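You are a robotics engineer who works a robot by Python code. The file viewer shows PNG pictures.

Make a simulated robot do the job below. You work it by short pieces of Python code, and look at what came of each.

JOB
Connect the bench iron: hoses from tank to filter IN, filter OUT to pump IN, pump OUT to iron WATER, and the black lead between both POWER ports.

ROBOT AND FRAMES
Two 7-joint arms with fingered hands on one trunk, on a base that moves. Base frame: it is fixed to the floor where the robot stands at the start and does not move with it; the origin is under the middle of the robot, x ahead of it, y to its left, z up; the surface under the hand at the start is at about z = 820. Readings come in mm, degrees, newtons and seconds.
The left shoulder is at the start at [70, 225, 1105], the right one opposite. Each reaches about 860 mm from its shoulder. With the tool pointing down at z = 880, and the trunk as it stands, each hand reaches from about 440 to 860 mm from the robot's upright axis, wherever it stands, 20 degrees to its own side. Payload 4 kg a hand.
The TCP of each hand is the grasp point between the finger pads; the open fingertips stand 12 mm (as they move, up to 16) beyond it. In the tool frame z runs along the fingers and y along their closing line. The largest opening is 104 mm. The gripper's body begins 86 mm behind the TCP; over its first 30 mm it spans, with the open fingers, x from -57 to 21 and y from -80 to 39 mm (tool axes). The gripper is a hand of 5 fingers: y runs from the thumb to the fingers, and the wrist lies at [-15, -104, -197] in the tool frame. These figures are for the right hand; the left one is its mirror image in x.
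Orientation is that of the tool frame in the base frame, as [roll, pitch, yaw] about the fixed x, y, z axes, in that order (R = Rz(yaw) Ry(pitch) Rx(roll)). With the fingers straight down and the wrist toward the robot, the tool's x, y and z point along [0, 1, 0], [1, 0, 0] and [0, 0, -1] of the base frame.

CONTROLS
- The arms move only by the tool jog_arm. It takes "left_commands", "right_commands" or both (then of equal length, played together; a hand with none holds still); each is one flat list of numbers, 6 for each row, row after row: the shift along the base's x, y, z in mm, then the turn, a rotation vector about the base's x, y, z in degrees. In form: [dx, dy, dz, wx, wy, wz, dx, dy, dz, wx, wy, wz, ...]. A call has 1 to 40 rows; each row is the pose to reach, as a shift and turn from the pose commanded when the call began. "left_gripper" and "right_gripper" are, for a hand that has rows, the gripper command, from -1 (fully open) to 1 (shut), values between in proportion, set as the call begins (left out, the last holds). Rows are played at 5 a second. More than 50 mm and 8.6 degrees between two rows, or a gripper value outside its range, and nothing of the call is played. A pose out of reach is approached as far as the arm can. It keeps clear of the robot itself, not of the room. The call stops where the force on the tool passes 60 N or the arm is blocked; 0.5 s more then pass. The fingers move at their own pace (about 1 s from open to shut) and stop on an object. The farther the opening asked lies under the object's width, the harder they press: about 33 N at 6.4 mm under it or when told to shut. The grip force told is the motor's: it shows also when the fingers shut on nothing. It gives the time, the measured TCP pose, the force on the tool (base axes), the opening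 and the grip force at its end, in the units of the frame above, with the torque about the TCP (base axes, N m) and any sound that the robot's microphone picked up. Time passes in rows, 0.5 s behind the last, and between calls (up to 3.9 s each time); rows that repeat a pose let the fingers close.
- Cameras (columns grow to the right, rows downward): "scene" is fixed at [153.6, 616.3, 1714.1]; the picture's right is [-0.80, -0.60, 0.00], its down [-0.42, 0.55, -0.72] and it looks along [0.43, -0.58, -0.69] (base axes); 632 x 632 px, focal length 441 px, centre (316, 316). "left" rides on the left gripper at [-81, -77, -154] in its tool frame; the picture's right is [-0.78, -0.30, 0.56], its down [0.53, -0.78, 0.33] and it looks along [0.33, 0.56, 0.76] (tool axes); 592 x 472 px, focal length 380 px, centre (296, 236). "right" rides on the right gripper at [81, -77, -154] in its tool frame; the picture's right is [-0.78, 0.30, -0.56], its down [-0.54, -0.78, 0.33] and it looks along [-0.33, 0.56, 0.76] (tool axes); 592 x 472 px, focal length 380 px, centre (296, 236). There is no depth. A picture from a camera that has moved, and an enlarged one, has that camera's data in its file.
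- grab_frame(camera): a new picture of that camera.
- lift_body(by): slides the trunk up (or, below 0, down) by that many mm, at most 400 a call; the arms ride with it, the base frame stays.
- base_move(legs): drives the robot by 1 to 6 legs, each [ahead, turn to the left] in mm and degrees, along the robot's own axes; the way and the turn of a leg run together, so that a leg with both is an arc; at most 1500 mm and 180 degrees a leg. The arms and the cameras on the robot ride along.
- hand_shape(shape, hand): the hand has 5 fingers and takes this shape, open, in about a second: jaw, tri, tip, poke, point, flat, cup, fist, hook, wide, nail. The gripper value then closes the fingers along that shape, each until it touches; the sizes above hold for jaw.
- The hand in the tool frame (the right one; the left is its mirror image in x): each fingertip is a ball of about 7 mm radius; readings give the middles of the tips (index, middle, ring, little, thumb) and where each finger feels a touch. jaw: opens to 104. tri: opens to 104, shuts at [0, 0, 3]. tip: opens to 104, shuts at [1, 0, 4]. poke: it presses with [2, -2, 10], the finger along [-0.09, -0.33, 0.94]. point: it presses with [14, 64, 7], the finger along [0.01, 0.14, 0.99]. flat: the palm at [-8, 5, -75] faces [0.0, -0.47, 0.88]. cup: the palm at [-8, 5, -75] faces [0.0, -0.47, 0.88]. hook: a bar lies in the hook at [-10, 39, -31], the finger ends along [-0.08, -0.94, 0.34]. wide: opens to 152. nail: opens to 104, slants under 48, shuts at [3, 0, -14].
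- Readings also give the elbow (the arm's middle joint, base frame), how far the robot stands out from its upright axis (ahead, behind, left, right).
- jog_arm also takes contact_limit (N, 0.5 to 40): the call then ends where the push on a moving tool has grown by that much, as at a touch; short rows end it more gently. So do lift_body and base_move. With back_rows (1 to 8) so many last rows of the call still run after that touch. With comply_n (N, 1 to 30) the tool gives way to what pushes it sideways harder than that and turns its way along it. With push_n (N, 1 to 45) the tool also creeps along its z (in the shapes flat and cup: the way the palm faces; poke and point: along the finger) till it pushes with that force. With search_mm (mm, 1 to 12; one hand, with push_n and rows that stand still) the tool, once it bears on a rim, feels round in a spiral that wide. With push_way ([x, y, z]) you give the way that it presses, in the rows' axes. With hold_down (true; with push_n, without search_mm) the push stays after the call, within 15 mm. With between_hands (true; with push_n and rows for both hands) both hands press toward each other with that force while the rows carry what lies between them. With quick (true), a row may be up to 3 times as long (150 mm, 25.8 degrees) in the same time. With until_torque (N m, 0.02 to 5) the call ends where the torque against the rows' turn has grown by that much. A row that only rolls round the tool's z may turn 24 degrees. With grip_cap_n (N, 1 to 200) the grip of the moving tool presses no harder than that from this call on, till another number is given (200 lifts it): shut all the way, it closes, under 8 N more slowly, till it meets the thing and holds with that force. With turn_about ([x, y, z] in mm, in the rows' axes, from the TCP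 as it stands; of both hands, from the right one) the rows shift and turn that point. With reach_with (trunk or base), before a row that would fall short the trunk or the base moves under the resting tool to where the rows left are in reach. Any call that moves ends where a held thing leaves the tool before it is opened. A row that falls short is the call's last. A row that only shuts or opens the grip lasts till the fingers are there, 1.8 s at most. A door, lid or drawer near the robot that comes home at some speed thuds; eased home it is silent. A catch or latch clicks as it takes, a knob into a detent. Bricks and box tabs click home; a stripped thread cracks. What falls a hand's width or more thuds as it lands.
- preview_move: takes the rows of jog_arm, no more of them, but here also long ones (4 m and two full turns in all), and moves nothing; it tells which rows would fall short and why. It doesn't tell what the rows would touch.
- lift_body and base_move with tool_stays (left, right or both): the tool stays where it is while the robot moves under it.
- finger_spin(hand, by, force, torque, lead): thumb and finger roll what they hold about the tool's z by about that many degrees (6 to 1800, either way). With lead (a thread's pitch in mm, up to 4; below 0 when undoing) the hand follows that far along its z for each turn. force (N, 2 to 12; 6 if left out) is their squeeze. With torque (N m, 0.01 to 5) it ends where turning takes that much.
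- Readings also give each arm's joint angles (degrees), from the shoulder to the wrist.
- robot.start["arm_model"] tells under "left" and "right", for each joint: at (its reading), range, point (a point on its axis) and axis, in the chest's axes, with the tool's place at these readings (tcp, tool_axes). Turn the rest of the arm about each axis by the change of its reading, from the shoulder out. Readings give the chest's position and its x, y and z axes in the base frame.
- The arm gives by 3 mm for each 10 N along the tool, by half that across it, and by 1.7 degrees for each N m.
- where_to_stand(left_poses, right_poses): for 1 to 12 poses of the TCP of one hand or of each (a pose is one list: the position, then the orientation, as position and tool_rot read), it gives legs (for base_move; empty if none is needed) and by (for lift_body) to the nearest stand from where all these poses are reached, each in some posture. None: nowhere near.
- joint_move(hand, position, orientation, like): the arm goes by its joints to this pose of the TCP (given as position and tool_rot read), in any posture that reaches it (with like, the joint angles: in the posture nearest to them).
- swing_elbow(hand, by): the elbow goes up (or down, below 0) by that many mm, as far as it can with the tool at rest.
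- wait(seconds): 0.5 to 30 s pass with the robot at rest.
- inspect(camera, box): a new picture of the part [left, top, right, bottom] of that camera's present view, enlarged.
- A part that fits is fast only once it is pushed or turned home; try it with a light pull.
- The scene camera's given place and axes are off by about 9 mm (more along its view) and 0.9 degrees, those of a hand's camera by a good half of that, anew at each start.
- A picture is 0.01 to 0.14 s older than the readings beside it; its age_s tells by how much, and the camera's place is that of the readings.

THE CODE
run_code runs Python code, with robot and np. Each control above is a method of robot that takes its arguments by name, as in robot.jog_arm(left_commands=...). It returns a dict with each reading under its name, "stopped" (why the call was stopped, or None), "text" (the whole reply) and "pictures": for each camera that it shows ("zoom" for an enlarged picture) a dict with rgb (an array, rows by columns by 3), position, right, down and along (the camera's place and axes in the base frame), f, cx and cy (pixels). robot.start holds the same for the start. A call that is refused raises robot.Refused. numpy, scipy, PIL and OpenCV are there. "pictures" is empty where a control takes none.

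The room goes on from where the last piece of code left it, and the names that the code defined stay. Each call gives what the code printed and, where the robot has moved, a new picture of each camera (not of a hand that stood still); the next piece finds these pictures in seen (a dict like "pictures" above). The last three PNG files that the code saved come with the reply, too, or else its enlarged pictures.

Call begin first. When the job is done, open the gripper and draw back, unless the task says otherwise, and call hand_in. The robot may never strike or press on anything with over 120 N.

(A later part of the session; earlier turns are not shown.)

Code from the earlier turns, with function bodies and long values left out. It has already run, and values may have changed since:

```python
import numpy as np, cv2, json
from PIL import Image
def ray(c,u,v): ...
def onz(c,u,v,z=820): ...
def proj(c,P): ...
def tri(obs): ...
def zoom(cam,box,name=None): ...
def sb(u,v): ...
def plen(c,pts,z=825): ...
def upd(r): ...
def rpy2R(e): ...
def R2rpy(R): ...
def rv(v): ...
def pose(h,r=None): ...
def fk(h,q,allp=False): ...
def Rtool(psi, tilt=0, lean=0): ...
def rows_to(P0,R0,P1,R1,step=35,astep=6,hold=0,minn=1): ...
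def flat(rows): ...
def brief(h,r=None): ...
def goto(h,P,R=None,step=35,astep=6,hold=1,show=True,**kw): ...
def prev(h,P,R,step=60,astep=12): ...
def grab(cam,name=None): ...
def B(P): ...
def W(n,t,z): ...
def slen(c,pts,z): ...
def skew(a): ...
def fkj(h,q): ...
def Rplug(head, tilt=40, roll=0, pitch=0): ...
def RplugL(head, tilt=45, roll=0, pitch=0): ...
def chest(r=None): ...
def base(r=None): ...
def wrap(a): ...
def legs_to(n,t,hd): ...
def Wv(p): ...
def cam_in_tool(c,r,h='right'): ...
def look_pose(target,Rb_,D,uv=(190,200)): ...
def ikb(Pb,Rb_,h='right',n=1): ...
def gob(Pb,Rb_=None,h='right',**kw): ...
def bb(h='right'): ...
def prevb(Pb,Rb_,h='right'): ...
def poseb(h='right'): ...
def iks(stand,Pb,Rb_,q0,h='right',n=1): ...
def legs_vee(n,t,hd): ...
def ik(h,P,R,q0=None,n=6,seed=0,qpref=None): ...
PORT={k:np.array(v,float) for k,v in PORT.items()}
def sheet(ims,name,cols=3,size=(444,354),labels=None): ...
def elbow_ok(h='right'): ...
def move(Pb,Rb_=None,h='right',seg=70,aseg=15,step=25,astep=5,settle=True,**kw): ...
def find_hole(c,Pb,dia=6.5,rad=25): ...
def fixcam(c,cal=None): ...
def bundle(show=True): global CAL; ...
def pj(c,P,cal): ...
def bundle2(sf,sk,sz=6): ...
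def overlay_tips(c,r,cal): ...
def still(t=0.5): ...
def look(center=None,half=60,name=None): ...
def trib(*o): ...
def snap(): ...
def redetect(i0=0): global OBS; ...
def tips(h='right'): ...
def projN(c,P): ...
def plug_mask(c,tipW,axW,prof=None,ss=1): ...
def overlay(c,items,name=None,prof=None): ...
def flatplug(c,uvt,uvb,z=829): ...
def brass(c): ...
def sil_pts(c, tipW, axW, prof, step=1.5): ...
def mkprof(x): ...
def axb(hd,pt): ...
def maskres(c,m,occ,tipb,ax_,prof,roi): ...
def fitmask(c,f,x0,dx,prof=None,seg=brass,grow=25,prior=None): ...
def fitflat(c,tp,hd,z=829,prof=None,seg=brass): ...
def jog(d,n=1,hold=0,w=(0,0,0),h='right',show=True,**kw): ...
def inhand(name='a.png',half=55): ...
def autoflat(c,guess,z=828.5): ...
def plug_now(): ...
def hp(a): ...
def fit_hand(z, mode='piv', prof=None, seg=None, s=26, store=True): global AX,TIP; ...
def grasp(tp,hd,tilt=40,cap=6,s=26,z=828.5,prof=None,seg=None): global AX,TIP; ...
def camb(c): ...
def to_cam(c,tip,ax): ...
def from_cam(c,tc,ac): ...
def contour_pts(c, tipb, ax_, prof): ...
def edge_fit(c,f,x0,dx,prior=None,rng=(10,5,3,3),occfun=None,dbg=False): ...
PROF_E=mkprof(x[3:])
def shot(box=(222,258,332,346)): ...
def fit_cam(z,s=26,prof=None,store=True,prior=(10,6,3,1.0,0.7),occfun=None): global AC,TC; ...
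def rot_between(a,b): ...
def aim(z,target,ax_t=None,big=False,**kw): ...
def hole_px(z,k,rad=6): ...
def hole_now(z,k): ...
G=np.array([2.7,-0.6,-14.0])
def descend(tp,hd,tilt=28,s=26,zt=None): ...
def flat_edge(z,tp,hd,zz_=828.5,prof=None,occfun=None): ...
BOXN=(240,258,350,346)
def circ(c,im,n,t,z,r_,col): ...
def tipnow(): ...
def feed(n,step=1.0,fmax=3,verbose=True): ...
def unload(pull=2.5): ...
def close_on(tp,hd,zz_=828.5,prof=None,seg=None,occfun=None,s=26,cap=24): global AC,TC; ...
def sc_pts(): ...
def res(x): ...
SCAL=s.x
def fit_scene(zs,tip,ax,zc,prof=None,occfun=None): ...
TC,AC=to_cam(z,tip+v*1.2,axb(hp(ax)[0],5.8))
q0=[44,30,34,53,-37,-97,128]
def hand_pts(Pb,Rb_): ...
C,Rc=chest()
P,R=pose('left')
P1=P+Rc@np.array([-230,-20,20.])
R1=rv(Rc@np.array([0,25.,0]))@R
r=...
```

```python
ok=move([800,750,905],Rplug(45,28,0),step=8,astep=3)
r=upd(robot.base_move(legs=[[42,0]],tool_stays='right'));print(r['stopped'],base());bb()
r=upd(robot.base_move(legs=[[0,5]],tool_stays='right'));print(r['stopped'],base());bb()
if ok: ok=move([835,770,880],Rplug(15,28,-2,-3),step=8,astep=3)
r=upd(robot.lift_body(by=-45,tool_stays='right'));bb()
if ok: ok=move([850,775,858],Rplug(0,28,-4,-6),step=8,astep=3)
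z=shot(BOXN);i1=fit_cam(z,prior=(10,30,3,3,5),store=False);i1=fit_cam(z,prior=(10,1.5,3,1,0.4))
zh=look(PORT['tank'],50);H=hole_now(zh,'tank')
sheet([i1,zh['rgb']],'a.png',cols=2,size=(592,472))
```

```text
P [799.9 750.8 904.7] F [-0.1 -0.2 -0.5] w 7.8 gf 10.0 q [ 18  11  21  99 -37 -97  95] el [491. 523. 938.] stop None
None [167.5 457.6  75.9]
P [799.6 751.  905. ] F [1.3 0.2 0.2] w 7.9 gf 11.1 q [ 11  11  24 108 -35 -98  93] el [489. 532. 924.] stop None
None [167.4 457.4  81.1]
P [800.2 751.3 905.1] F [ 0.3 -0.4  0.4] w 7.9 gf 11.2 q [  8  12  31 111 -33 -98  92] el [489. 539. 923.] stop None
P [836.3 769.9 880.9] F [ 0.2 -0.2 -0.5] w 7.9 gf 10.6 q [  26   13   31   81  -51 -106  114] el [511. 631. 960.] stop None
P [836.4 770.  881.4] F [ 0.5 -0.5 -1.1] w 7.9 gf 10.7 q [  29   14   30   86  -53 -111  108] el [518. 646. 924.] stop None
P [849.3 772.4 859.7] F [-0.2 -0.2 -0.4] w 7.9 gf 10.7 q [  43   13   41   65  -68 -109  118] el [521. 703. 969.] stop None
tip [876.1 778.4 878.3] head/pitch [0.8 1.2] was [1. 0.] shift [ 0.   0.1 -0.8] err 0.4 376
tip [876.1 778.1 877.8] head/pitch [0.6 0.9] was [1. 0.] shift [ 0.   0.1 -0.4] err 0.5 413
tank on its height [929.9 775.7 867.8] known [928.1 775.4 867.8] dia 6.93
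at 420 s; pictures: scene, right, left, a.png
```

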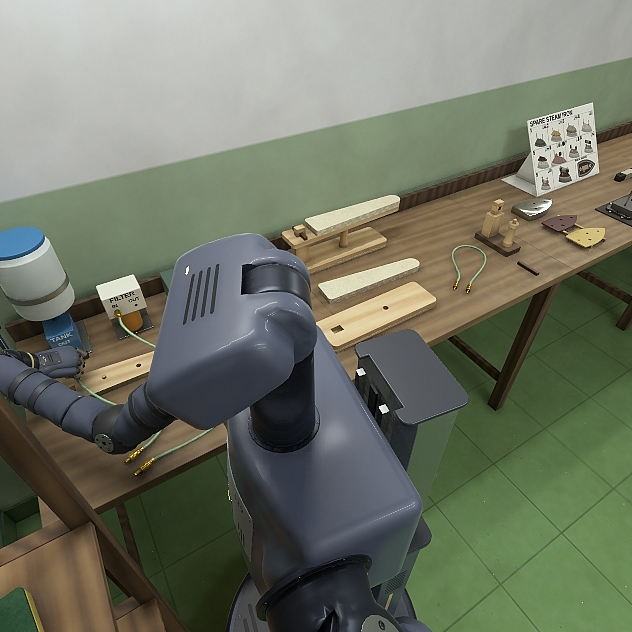

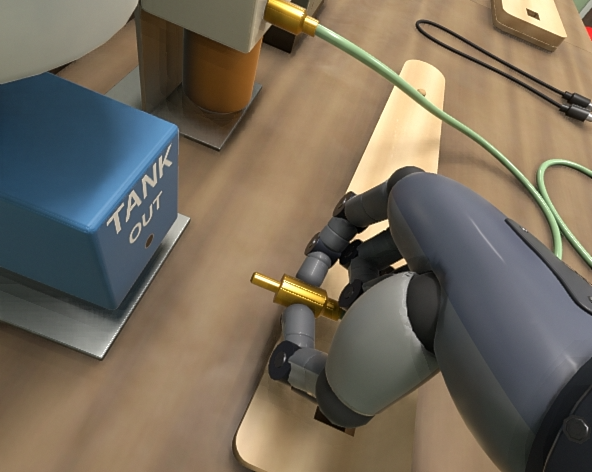

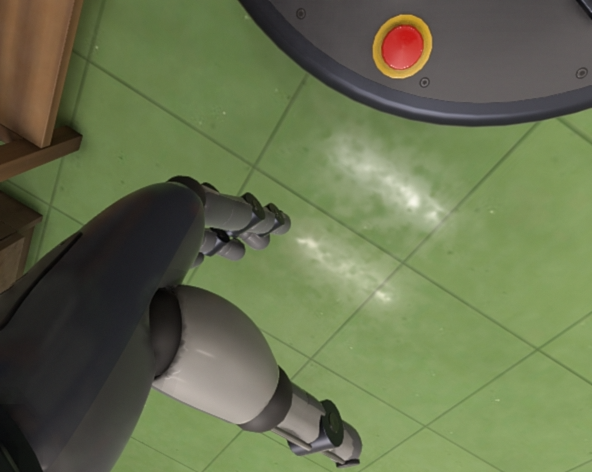

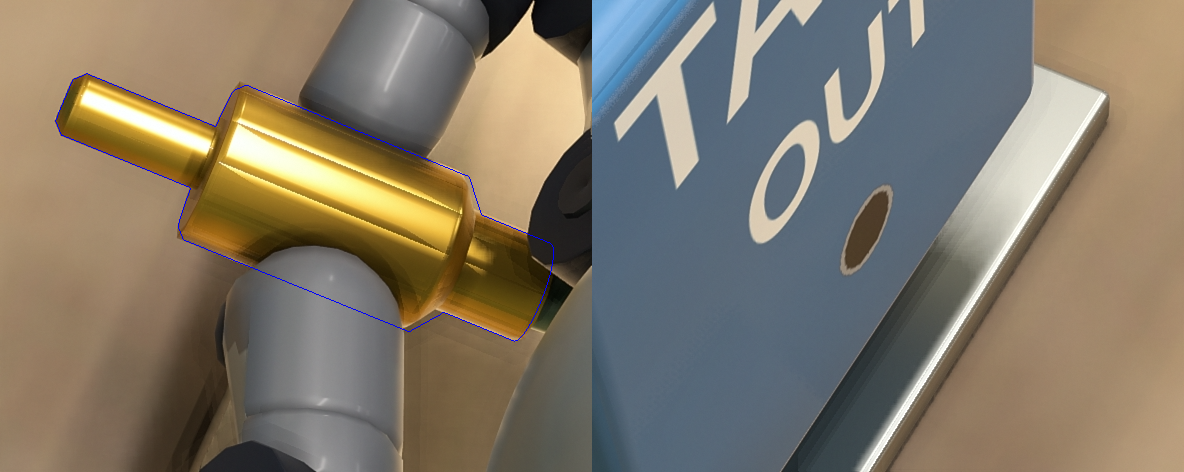

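```python
def find_hole(c,Pb,dia=6.5,rad=25,asp=0.12):
    g=cv2.GaussianBlur(cv2.cvtColor(c['rgb'],cv2.COLOR_RGB2GRAY),(0,0),1.2)
    q=Wv(Pb);dist=(q-c['position'])@c['along'];k=c['f']/dist;p0=proj(c,q)
    cand=[]
    for th in range(12,170,3):
        cs,_=cv2.findContours((g<th).astype(np.uint8),cv2.RETR_LIST,cv2.CHAIN_APPROX_NONE)
        for cn in cs:
            if len(cn)<20: continue
            (x,y),(a,b),an=cv2.fitEllipse(cn);A=cv2.contourArea(cn)
            if not(0.75*dia*k<max(a,b)<1.7*dia*k) or min(a,b)<asp*max(a,b): continue
            if abs(A/(np.pi*a*b/4)-1)>0.04 or A/cv2.contourArea(cv2.convexHull(cn))<0.91: continue
            if np.hypot(x-p0[0],y-p0[1])>rad*k: continue
            cand.append((x+.5,y+.5,max(a,b)/k,th))
    if not cand: return None
    cand=np.array(cand);cnt=[np.sum(np.hypot(*(cand[:,:2]-c_[:2]).T)<4) for c_ in cand]
    b=cand[np.argmax(cnt)];m=cand[np.hypot(*(cand[:,:2]-b[:2]).T)<4]
    return np.median(m,axis=0),len(m)
PORT['tank']=np.array([930.3,775.2,866.6])
z=shot(BOXN);aim(z,[903,775.2,867],axb(0,0.5),contact_limit=4)
z=shot((185,225,335,345));H=hole_now(z,'tank');print(from_cam(z,TC,AC)[0],hp(from_cam(z,TC,AC)[1]))
overlay(z,[from_cam(z,TC,AC)],'a.png',prof=PROF_E);
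```

```text
P [876.2 770.7 849. ] F [-0.1  0.4 -0.5] w 7.9 gf 10.8 q [  46   15   46   57  -70 -104  121] el [537. 710. 986.] stop None
tank on its height [934.1 773.3 866.6] known [930.3 775.2 866.6] dia 8.84
[902.4 775.3 867. ] (np.float64(0.08996097454073812), np.float64(0.37035918649547556))
at 423 s; pictures: scene, right, a.png
```

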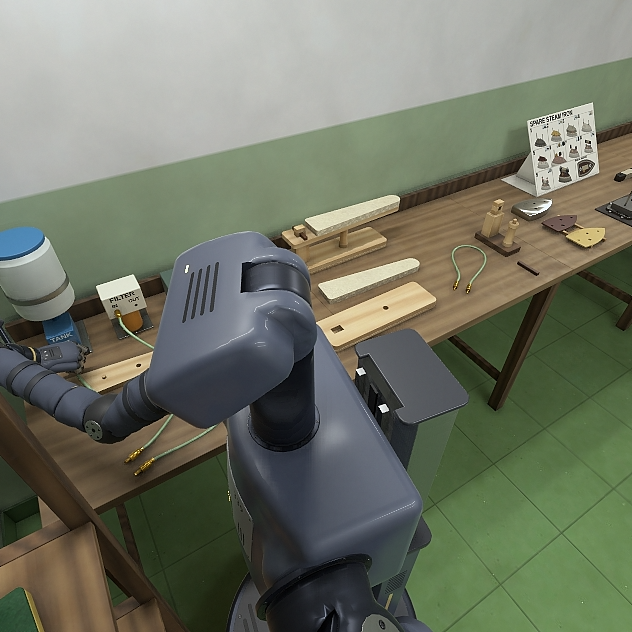

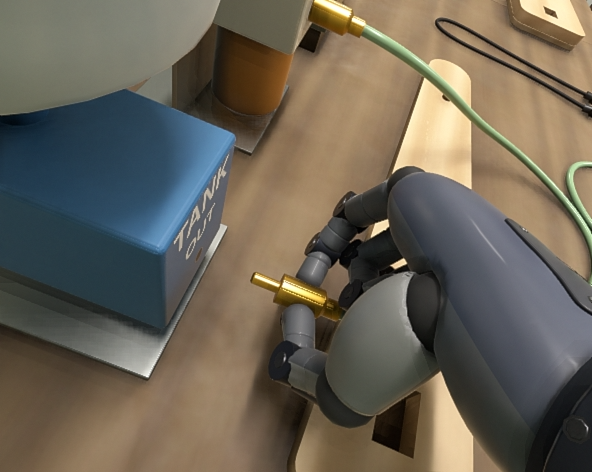

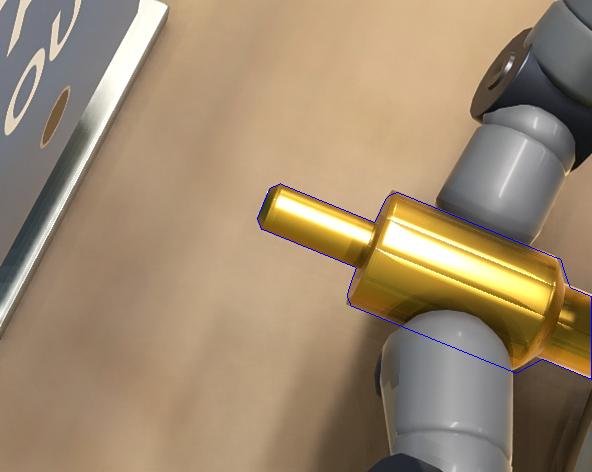

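```python
H=B(onz(z,56,117,866.6));print(H)
aim(z,[922,H[1],867],None,contact_limit=4)
z,t_,F=feed(13,fmax=3.2)
overlay(z,[from_cam(z,TC,AC)],'a.png',prof=PROF_E);
```

```text
[929.3 774.9 866.6]
P [895.9 769.1 849.3] F [ 0.2  0.  -0.7] w 7.9 gf 11.4 q [  48   19   46   51  -69 -102  122] el [558. 708. 998.] stop None
0 [922.3 775.3 866.7] [-0.1  0.3  0.2] 7.9 11.3  
1 [924.6 775.4 866.7] [-0.1 -0.1 -0.7] 7.6 10.9  
2 [925.7 775.1 866.5] [-0.2  0.  -0.2] 6.9 10.8  
3 [927.1 772.7 866.8] [ 0.4  0.3 -0.3] 7.4 11.4  
4 [927.1 776.5 866.2] [ 0.3 -0.3 -0.2] 7.4 11.0  
5 [928.6 774.4 866.5] [ 0.1  0.2 -0.2] 7.4 10.5  
6 [928.5 773.9 865.8] [ 0.2  0.1 -0.1] 7.4 10.8  
7 [929.6 775.  865.3] [-0.3 -0.1 -0.4] 7.4 11.5  
8 [930.5 773.5 865.7] [-1.5  0.   0.1] 7.8 10.9  
9 [931.2 774.2 866.1] [-2.7  0.1 -0. ] 7.6 23.9  
10 [931.2 774.1 866.1] [-3.1  0.1 -0.7] 7.6 24.2  
11 [931.6 774.2 866.2] [-5.8 -0.2 -0.2] 7.7 23.9
at 436 s; pictures: scene, right, a.png
```

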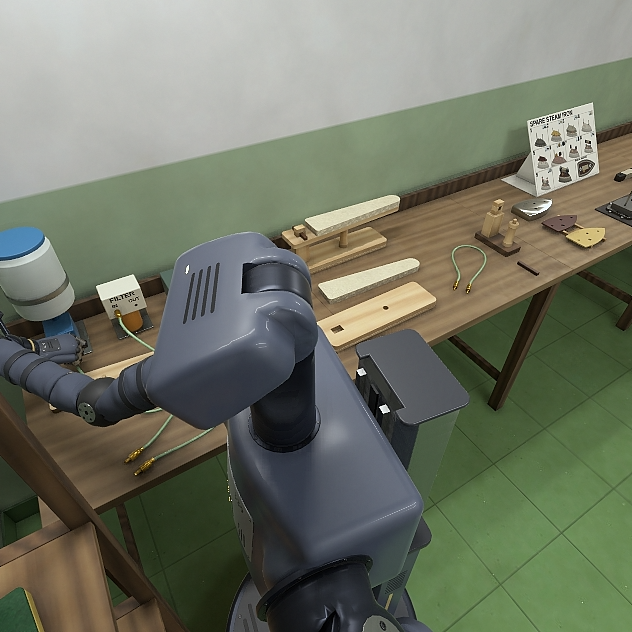

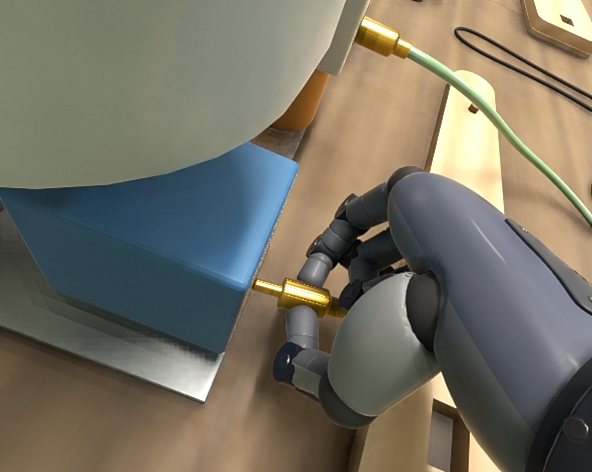

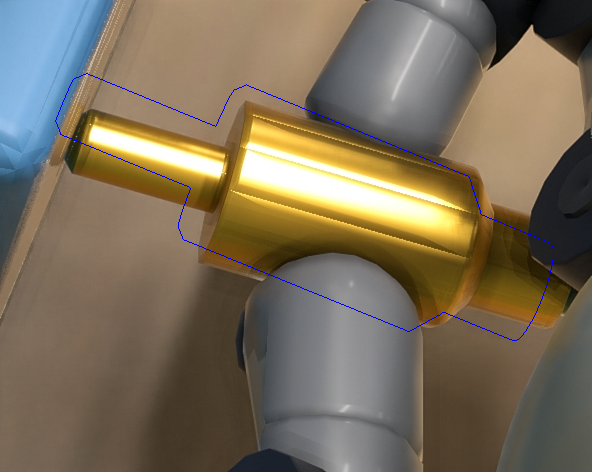

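```python
r=jog([-20,0,0],8,2)
z=shot(BOXN);TCa,ACa=TC.copy(),AC.copy()
tip,ax=from_cam(z,TC,AC);g=tip-ax*26;a2=axb(6,10);TC,AC=to_cam(z,g+a2*25.5,a2)
i0=overlay(z,[from_cam(z,TC,AC)],prof=PROF_E)
i1=fit_cam(z,prior=(30,30,3,3,5));i1=fit_cam(z,prior=(30,30,3,3,5));print(r.get('right_touch'))
sheet([z['rgb'],i1],'a.png',cols=2,size=(592,472))
```

```text
P [888.4 770.2 849.8] F [ 0.2 -0.4 -0.1] w 6.1 gf 11.0 q [  47   17   46   54  -69 -103  121] el [549. 709. 992.] stop None
tip [914.  774.  867.7] head/pitch [-2.6  1.5] was [ 6. 10.] shift [-0.2  0.9 -0.3] err 0.42 370
tip [914.  774.2 868.1] head/pitch [-2.6  1.5] was [-2.6  1.5] shift [-0.  -0.  -0.4] err 0.41 376
[[3.7, 5.9, -12.9], None, None, None, [4.1, -8.6, -14.2]]
at 439 s; pictures: scene, right, a.png
```

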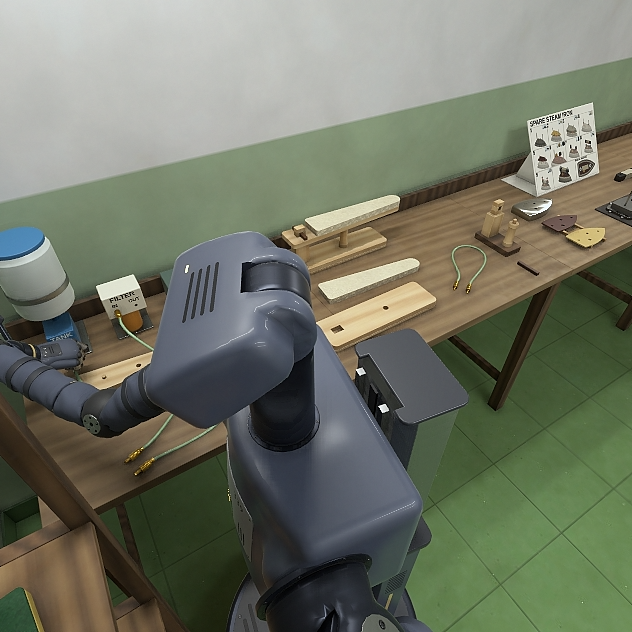

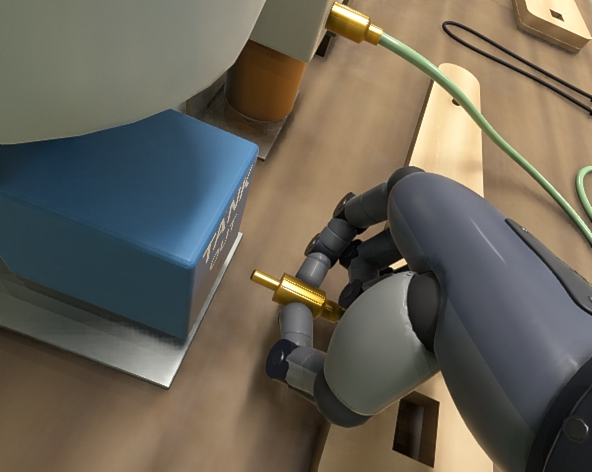

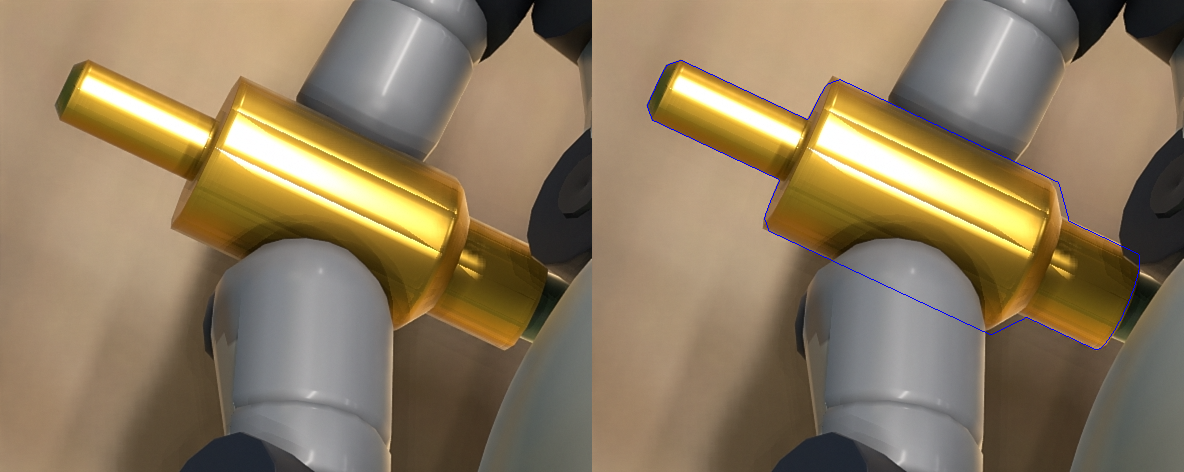

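```python
aim(z,[905,775.8,868.5],axb(0,0.5))
z=shot((185,225,335,345));i1=fit_cam(z,prior=(10,1.5,3,1,0.3));Image.fromarray(i1).save('a.png')
```

```text
P [878.  769.4 849.5] F [ 0.6 -0.  -0.1] w 7.7 gf 10.6 q [  46   15   46   58  -69 -103  118] el [537. 706. 984.] stop None
tip [904.6 775.2 865.8] head/pitch [ 0.3 -0. ] was [-0.4  0.7] shift [ 0.2 -0.7  0.2] err 0.51 259
at 441 s; pictures: scene, right, a.png
```

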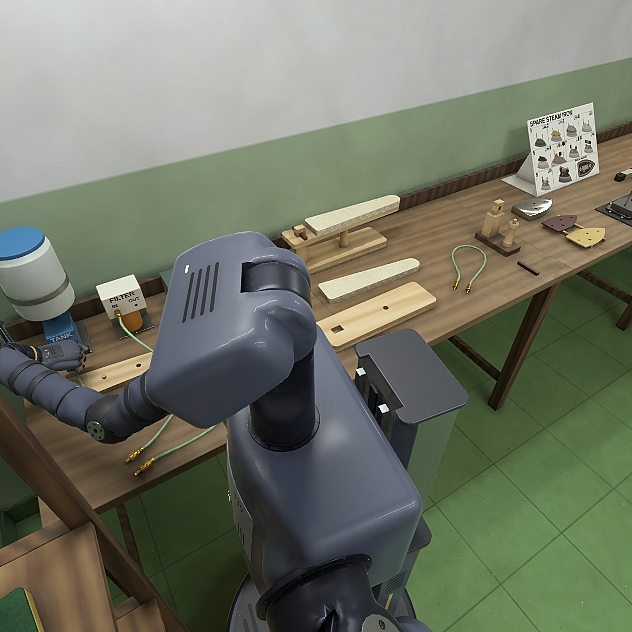

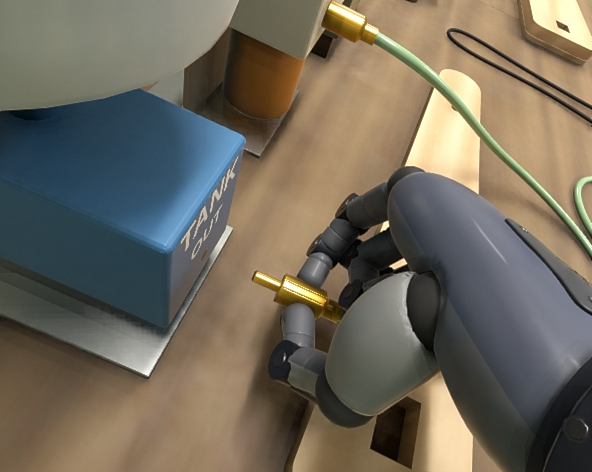

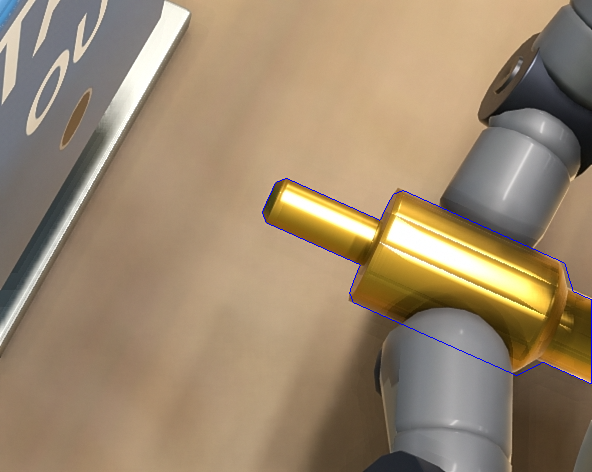

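```python
def approach(n_end,tz,steps=8):
    z,(t0,a0)=tipnow();d=(n_end-t0[0])/steps;L=[t0]
    for k in range(steps):
        r=jog([d,0,0],1,2,show=False);F=B(np.array(r['right_mean force']))
        c=fixcam(grab('right'));L.append(from_cam(c,TC,AC)[0])
        if r['stopped'] or np.linalg.norm(F)>3: print('stop',F,r['stopped']);return False
    L=np.array(L);m=L[1:,1:].mean(0);print('t',L[:,1],'z',L[:,2],'n',L[-1,0]);dd=np.array(tz)-m;print('correct',dd)
    jog([0,dd[0],dd[1]],1,2,show=False);return True
H=B(onz(z,77,119,866.6));print(H)
if approach(925,[775.4,867.6]):
    z,t_,F=feed(9,fmax=3.2)
    overlay(z,[from_cam(z,TC,AC)],'a.png',prof=PROF_E);
```

```text
[929.1 776.8 866.6]
t [775.2 775.4 775.3 775.  775.8 774.7 776.2 775.  776.6] z [865.8 868.1 866.8 866.1 866.4 868.1 867.1 866.8 866.7] n 926.9309640083138
correct [-0.1  0.6]
0 [927.7 775.  867.8] [-0.  -0.2 -0.4] 7.8 10.8  
1 [927.6 775.1 867.7] [-0.2 -0.2 -0.5] 7.8 10.6  
2 [927.6 774.4 866.9] [-0.1 -0.1 -0.2] 7.8 10.9  
3 [930.3 775.9 867.3] [ 0.4 -0.  -0.7] 7.8 10.6  
4 [929.6 775.6 867.4] [ 0.1 -0.  -0.2] 7.8 10.9  
5 [930.4 775.4 867.9] [-0.4 -0.  -0.6] 7.8 10.6  
6 [931.5 774.1 867.6] [-0.6 -0.8 -0.6] 7.8 10.8  
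7 [932.4 774.  867.8] [-1.4  0.1 -0.5] 7.8 11.0  
8 [933.7 776.5 868.8] [-1.6 -0.1 -0.2] 7.3 10.6
at 456 s; pictures: scene, right, a.png
```

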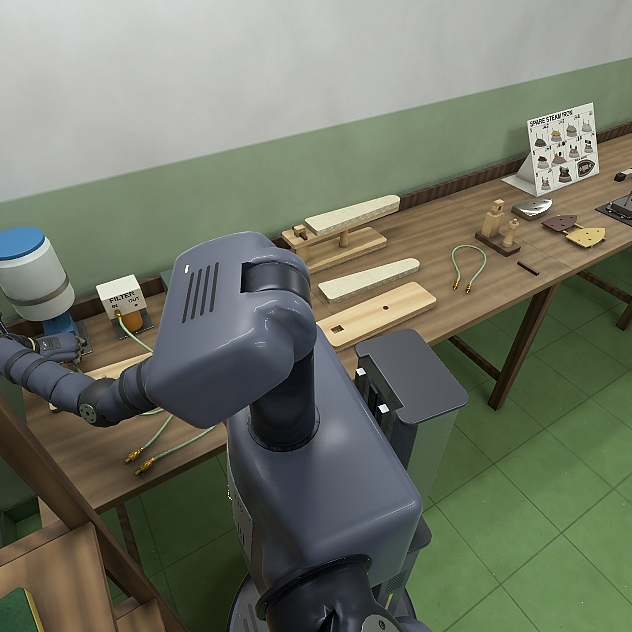

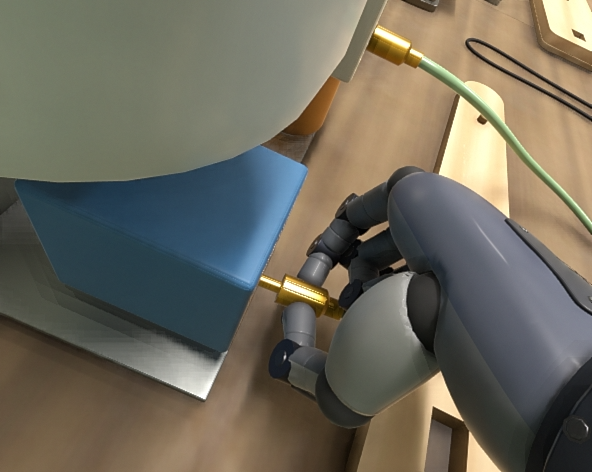

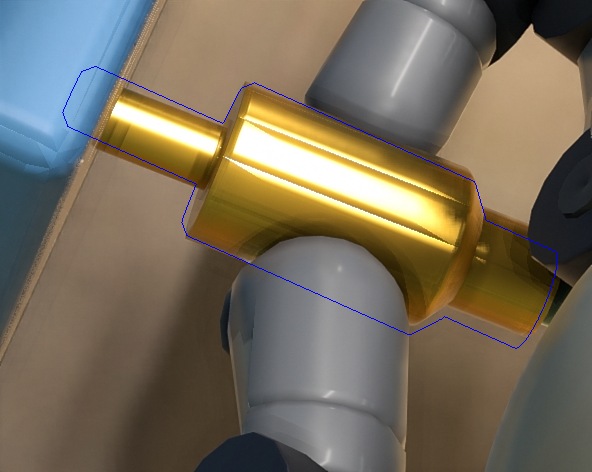

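```python
def seat(fmax=19,after=12,n=30):
    snapped=False
    for k in range(n):
        r=jog([1,0,0],1,3,show=False);F=B(np.array(r['right_mean force']));z,(t_,a_)=tipnow()
        snd=[l for l in r['text'].split('\n') if 'heard' in l]
        print(k,t_,F,r['right_gripper_width'],r['right_finger_force'],r['stopped'] or '',snd or '')
        if snd: snapped=True;continue
        if r['stopped'] or F[0]<-(after if snapped else fmax) or np.hypot(F[1],F[2])>7: break
    return z,snapped
z,sn=seat()
overlay(z,[from_cam(z,TC,AC)],'a.png',prof=PROF_E);
```

```text
0 [934.4 776.3 868.4] [-2.2 -0.3 -0.2] 7.2 23.8  
1 [935.8 775.5 868.6] [-3.  -1.  -0.3] 7.3 24.4  
2 [936.2 774.2 868.6] [-3.8 -0.3  0.1] 7.3 24.3  
3 [937.2 774.8 867.3] [-2.9 -0.2 -0. ] 7.3 23.5  
4 [938.6 775.4 868.1] [-4.9 -0.2 -0.4] 7.3 24.3  
5 [938.8 775.4 868.2] [-6.   0.3 -0.5] 7.3 23.9  
6 [939.1 775.3 868.3] [-7.5  0.2 -0.7] 7.4 24.1  
7 [939.1 774.9 868.7] [-8.8 -0.1 -0.2] 7.4 23.5  
8 [939.6 775.  868.2] [-10.   -0.5   0. ] 7.7 24.1  
9 [940.  775.3 867.8] [-10.9  -0.3   0.3] 7.8 24.6  
10 [940.4 775.3 867.5] [-12.1   0.5   0.6] 7.7 24.1  
11 [940.5 775.3 867.8] [-12.8  -0.1  -0.2] 7.7 23.9  
12 [938.8 776.2 868.1] [-13.7   0.3  -0.3] 7.7 24.1  
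13 [943.1 774.9 866.8] [-9.9  1.4  0.2] 7.6 23.5  
14 [945.1 776.8 866.9] [-9.7  1.5 -0.3] 7.6 24.2  ['heard: snap']
15 [945.7 776.7 866.9] [-10.5   1.8  -0.2] 7.6 23.8  
16 [945.  775.3 869.4] [-14.6   0.8  -0.5] 7.6 24.2
at 472 s; pictures: scene, right, a.png
```

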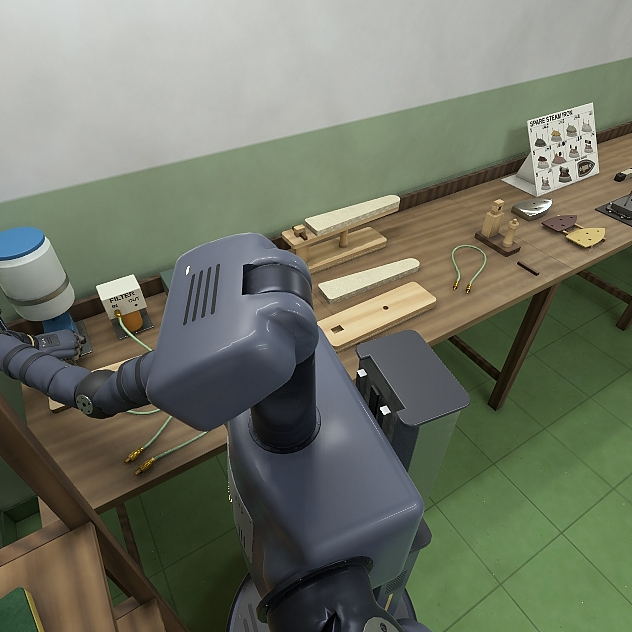

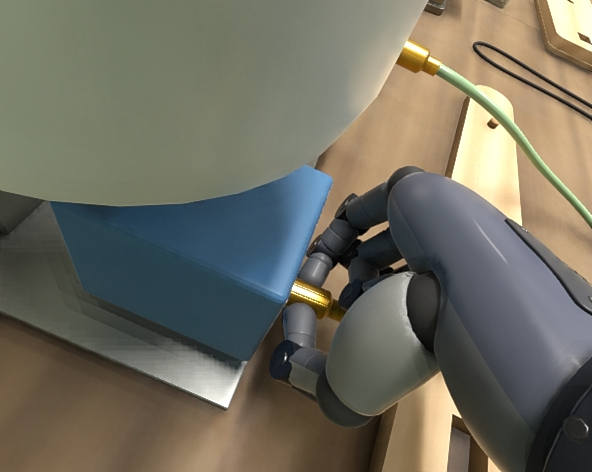

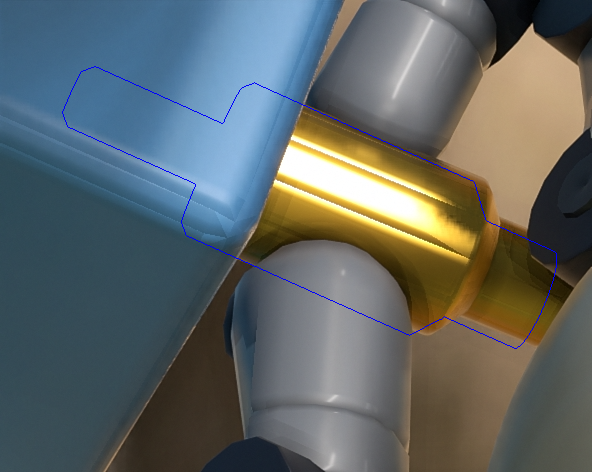

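```python
z=unload()
r=jog([1,0,0],1,1,show=False)
r=jog([0,0,0],1,5,right_gripper=0.4)
r=jog([-22,0,28],6,1,contact_limit=4)
r=jog([-35,0,25],5,1,contact_limit=4)
zs=look(PORT['tank']-[15,0,0],45,'a.png')
```

```text
back -3.0 [944.8 776.  868. ] [-7.5  2.3 -0.1]  
back -3.0 [944.3 776.3 868.5] [-1.8  2.8  0.8]  
back -1.7 [944.1 776.1 868.6] [1.6 3.6 0.2]  
back -0.7 [943.9 776.1 868.6] [3.1 3.6 0.3]  
P [917.2 770.3 851.1] F [0.1 0.6 0. ] w 31.5 gf 0.1 q [ 50  22  46  45 -68 -99 121] el [ 573.  709. 1017.] stop None
P [895.1 770.8 879.3] F [-0.7  0.5 -1. ] w 31.5 gf 0.1 q [  49   18   44   57  -69 -104  115] el [ 556.  710. 1003.] stop None
P [859.6 770.  902.4] F [-0.7 -0.1 -0.1] w 31.5 gf 0.0 q [  48   12   45   68  -74 -107  109] el [520. 723. 991.] stop None
at 484 s; pictures: scene, right, a.png
```

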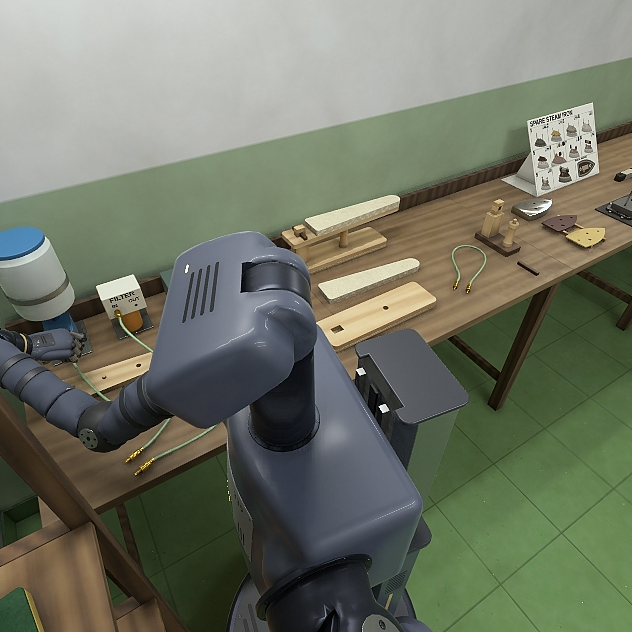

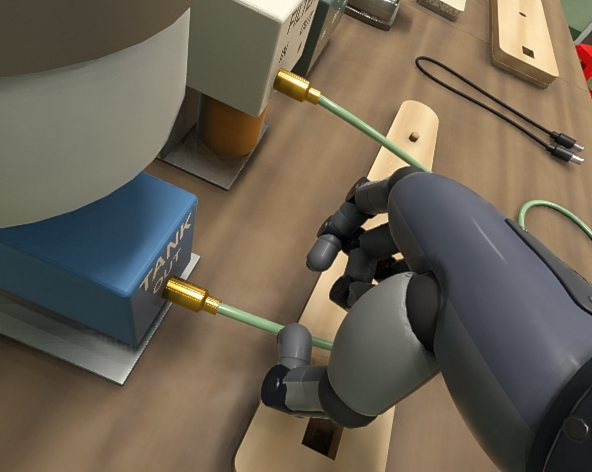

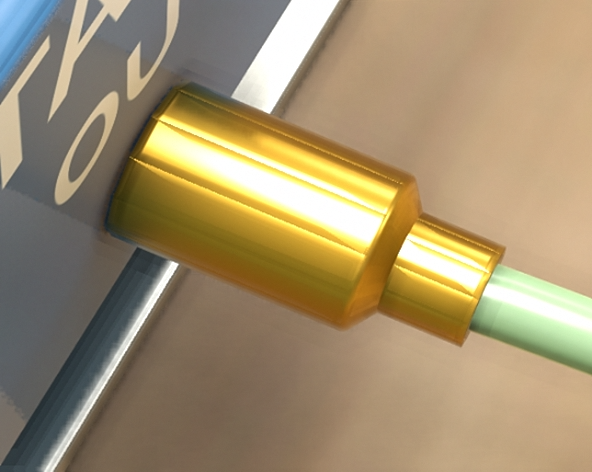

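```python
r=upd(robot.lift_body(by=55));bb()
ok=move([790,760,990],Rplug(45,24,0))
r=upd(robot.base_move(legs=[[-160,0]]));print(r['stopped'],base());bb()
ok=move([600,660,930],Rplug(95,24,0))
c=look();zs=zoom('scene',[40,290,300,550],'a.png')
```

```text
P [859.5 771.5 958. ] F [ 0.1  0.5 -0.3] w 31.5 gf 0.1 q [  48   12   45   68  -75 -107  109] el [ 523.  723. 1044.] stop None
P [790.  761.  989.4] F [ 0.2 -0.5  0. ] w 31.5 gf 0.1 q [ 30  -1  42 114 -54 -96  65] el [435. 664. 967.] stop None
None [141.1 299.2  80.9]
P [766.2 605.7 989.3] F [-0.4  0.4 -0.6] w 31.5 gf 0.0 q [ 30  -1  42 114 -54 -96  65] el [410. 506. 968.] stop None
P [599.6 661.1 929.5] F [ 0.2 -0.1 -0. ] w 31.5 gf 0.0 q [ -5  11  15 132 -12 -94  69] el [442. 313. 925.] stop None
at 495 s; pictures: scene, right, left, a.png
```

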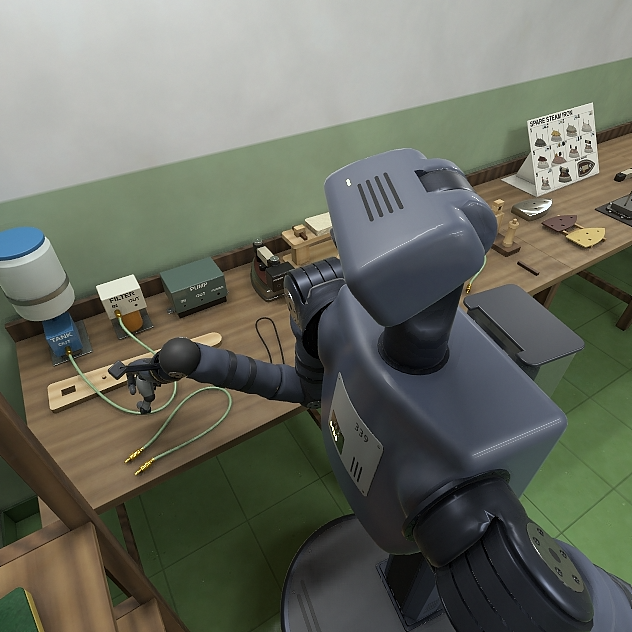

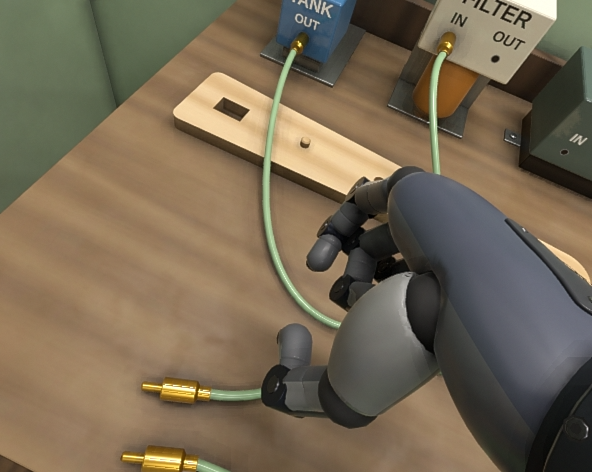

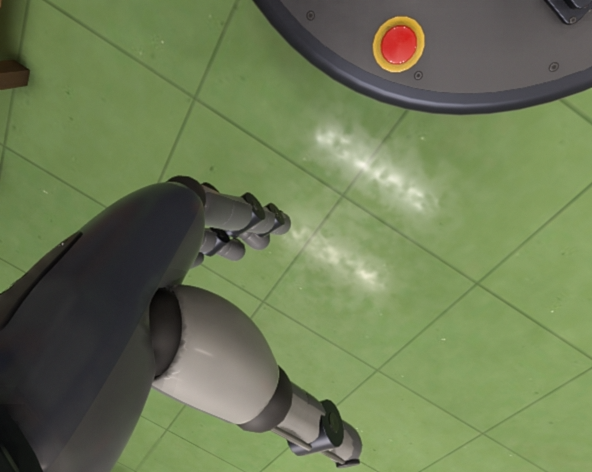

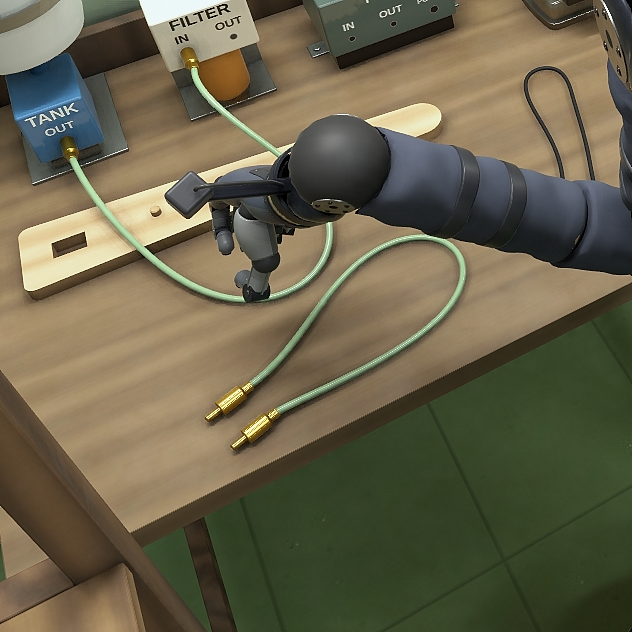

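```python
r=upd(robot.hand_shape(shape='tip',hand='right'))
ok=move([545,655,890],Rplug(105,28,0),right_gripper=0.57,grip_cap_n=6)
za=look([535,700,829],85)
tp,hd=autoflat(za,[555,700,829]);tp,hd=flat_edge(za,tp,hd)
tq,hq=autoflat(za,[517,690,829]);tq,hq=flat_edge(za,tq,hq)
overlay(za,[(tp,axb(hd,0)),(tq,axb(hq,0))],'a.png',prof=PROF_E)
zsf=fixcam(zs,SCAL);print([B(onz(zsf,u,v,825)) for u,v in [(200,290),(250,301),(300,285),(328,250),(400,238),(463,270)]])
```

```text
P [544.6 654.6 890. ] F [-0.3 -0.2  0. ] w 24.3 gf 0.1 q [-18  12   9 134 -10 -78  74] el [433. 240. 937.] stop None
fit tip [544.8 729.3] head 107.6 err 15
edge fit [544.7 729.4 108. ] 0.49 252
fit tip [505.7 716.6] head 107.7 err 11
edge fit [505.7 716.7 108. ] 0.54 277
[array([694.2, 703.4, 825. ]), array([655.4, 664.5, 825. ]), array([648.6, 616.6, 825. ]), array([676.5, 578.9, 825. ]), array([652.8, 510. , 825. ]), array([581.2, 470.2, 825. ])]
at 498 s; pictures: scene, right, a.png
```

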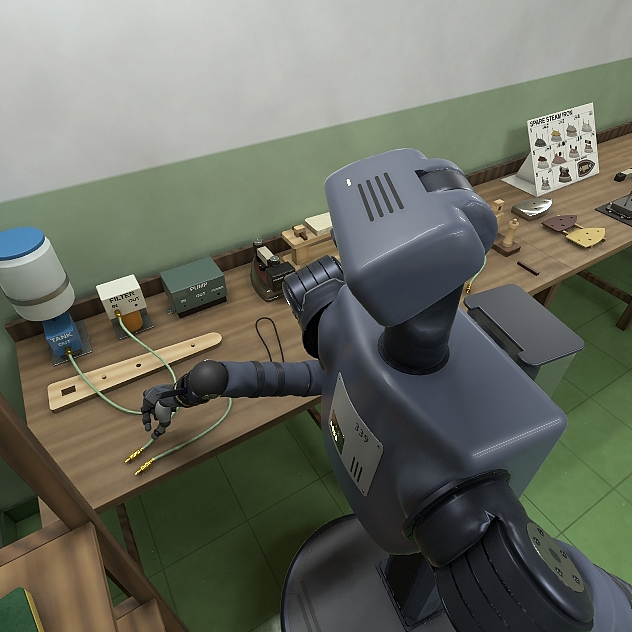

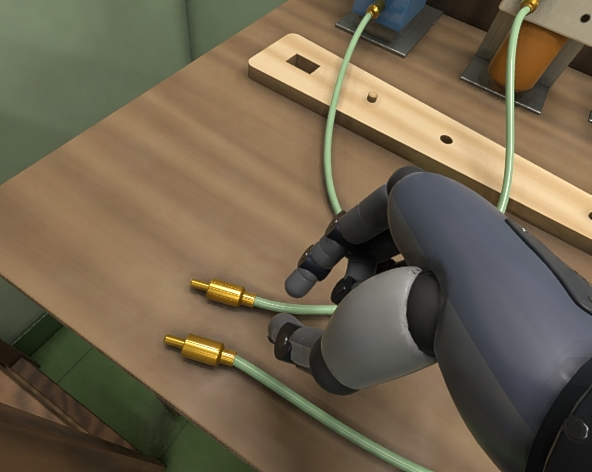

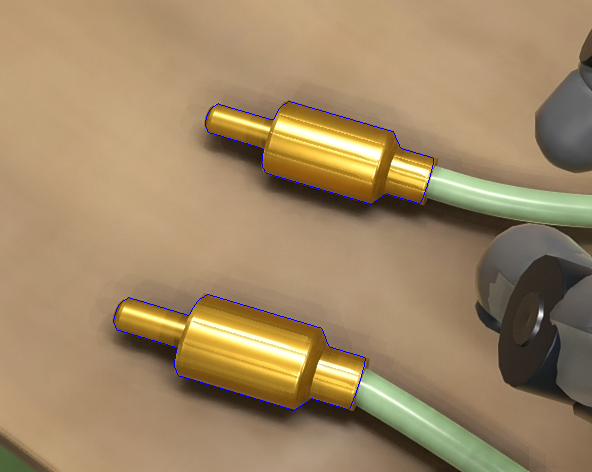

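```python
GT=np.array([0,-0.7,3.3]);GN=np.array([2.7,-0.6,-14.0])
def shift_plug(tp,hd,d,dh,tilt=28):
    global G
    G=GT
    if not descend(tp,hd,tilt=tilt): return False
    r=jog([0,0,0],1,8,right_gripper=1,grip_cap_n=6,push_n=1.5,push_way=[0,0,-1]);print(r.get('right_touch'))
    r=jog([0,0,4],2,0)
    r=jog([d[0],d[1],0],max(4,int(np.linalg.norm(d)/5),int(abs(dh)/3)),1,w=[0,0,dh])
    r=jog([0,0,-7],7,0,contact_limit=1.5)
    r=jog([0,0,0],1,4,right_gripper=0.5)
    r=jog([0,0,50],7,0)
    return True
shift_plug(tp,hd,[38,3],-8)
r=upd(robot.hand_shape(shape='nail',hand='right'));G=GN
ok=move([590,680,880],Rplug(100,24,0),right_gripper=0.47)
za=look([590,708,829],70)
tp,hd=autoflat(za,[590,708,829]);tp,hd=flat_edge(za,tp,hd)
overlay(za,[(tp,axb(hd,0))],'a.png',prof=PROF_E);
```

```text
P [557.5 694.9 878.4] F [-0.   0.3  0.5] w 21.3 gf 0.1 q [-12  15   8 126  -6 -77  72] el [453. 277. 929.] stop None
P [553.8 702.7 841.5] F [-0. -0.  0.] w 21.3 gf 0.0 q [-13  13   7 121  -9 -70  74] el [441. 274. 928.] stop None
P [554.3 702.8 832.8] F [0.3 0.6 0.5] w 23.5 gf 0.0 q [-13  12   6 119  -9 -68  74] el [440. 270. 928.] stop stopped in row 11 (right hand): the force on the tool changed by as much as was asked; the commanded pose now lies on the row's line, as far along as the tool got
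touch None goal [553.9 703.4 832.9]
[[570.9 710.2 829.8]
 [535.8 698.3 830.5]]
P [554.  702.7 832.8] F [-0.2 -0.1  1.4] w 9.4 gf 6.3 q [-13  12   6 119 -10 -68  74] el [435. 274. 928.] stop None
[[0.3, 6.0, 4.9], None, None, None, [-1.4, -8.8, 3.5]]
P [555.1 702.6 835.9] F [-0.  -0.5 -0.8] w 9.4 gf 5.9 q [-12  12   6 120 -10 -69  74] el [436. 275. 929.] stop None
P [591.  706.3 837.3] F [-0.6 -0.4 -1.3] w 9.4 gf 5.9 q [-10  13   9 116 -12 -71  78] el [442. 287. 928.] stop None
P [591.9 706.7 832.8] F [-0.2  0.   1.6] w 9.5 gf 6.4 q [-10  13   9 116 -12 -70  78] el [443. 288. 925.] stop stopped in row 6 (right hand): the force on the tool changed by as much as was asked; the commanded pose now lies on the row's line, as far along as the tool got
P [591.9 706.9 832.6] F [ 0.  -0.1  0.5] w 26.7 gf 0.1 q [-10  13   9 116 -12 -70  78] el [443. 288. 925.] stop None
P [590.4 705.3 883.1] F [ 0.7 -0.2 -0.2] w 25.5 gf 0.1 q [ -7  14  10 123 -10 -80  75] el [453. 302. 930.] stop None
P [590.2 678.6 880. ] F [-0.   0.   0.1] w 36.8 gf 0.1 q [-10  15  10 126 -10 -84  75] el [456. 289. 932.] stop None
fit tip [584.7 733.1] head 101.6 err 18
edge fit [584.8 733.2 101.4] 0.5 348
at 519 s; pictures: scene, right, a.png
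```

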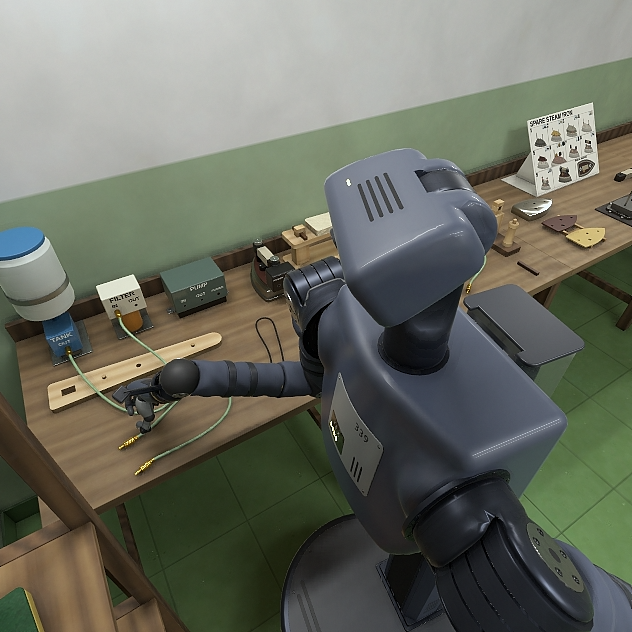

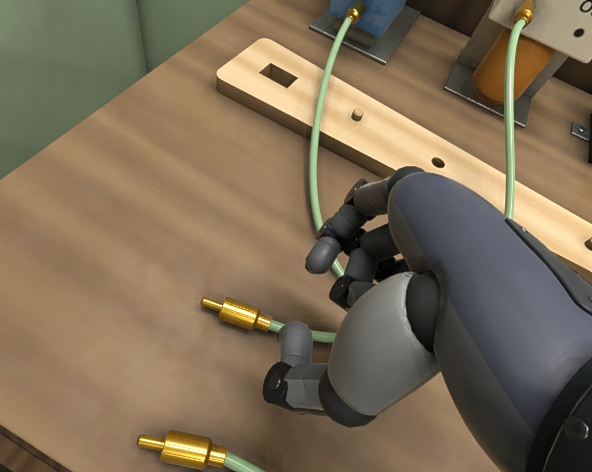

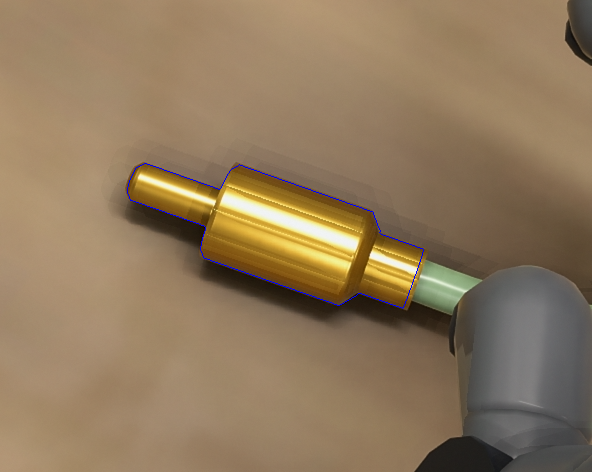

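```python
r=jog([0,0,0],1,2,show=False,right_gripper=0.47)
if descend(tp,hd,tilt=20): close_on(tp,hd)
```

```text
P [593.1 701.4 860.9] F [-0.3  1.3 -0.5] w 28.4 gf 0.1 q [ -4  15   7 119 -12 -85  73] el [462. 317. 924.] stop None
P [589.7 711.6 825.9] F [ 0.1  0.3 -0.1] w 28.4 gf 0.1 q [ -5  14   6 113 -14 -78  75] el [451. 316. 927.] stop None
P [590.6 710.  813.7] F [-0.2  0.   0.1] w 28.1 gf 0.0 q [ -6  14   5 111 -14 -76  76] el [455. 308. 928.] stop stopped in row 13 (right hand): the force on the tool changed by as much as was asked; the commanded pose now lies on the row's line, as far along as the tool got
touch [None, None, None, None, [-2.2, -23.3, -6.9]] goal [590.1 710.  815.9]
[[612.1 711.4 827.2]
 [569.1 702.5 828.7]]
fit tip [585.5 734. ] head 101.0 err 337
edge fit [585.6 733.4 101.1] 0.47 385
shift [0.2 0.2 0. ]
P [590.  710.3 813.5] F [ 0.  -0.3  2.4] w 28.0 gf 0.0 q [ -6  14   5 111 -14 -76  76] el [454. 310. 928.] stop None
[None, None, None, None, [-2.8, -23.8, -6.2]]
P [590.3 710.4 813.4] F [-0.4 -0.   3. ] w 9.7 gf 5.0 q [ -6  14   5 111 -14 -76  76] el [453. 309. 929.] stop None
[[1.5, 7.6, -13.0], None, None, None, [3.2, -8.8, -14.2]]
fit tip [583.7 732.5] head 102.8 err 600
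edge fit [583.7 732.8 103.1] 0.79 408
P [591.1 711.  819.3] F [ 0.2 -0.3 -0.2] w 10.5 gf 3.4 q [ -6  14   5 112 -14 -77  76] el [457. 312. 929.] stop None
[[3.5, 5.8, -13.4], None, None, None, [3.1, -9.9, -15.5]]
P [590.4 709.4 822.2] F [-0.1  0.2 -0.2] w 9.5 gf 5.5 q [ -6  14   5 112 -13 -77  76] el [457. 312. 929.] stop None
P [589.8 708.3 823.1] F [ 0.1  0.2 -0.3] w 8.2 gf 10.8 q [ -6  14   6 113 -13 -78  75] el [453. 306. 929.] stop None
tip [581.8 732.1 838.4] head/pitch [104.1  -1.4] was [103.1   0.1] shift [-0.4  0.1 -0.2] err 0.52 413
at 536 s; pictures: scene, right, a.png
```

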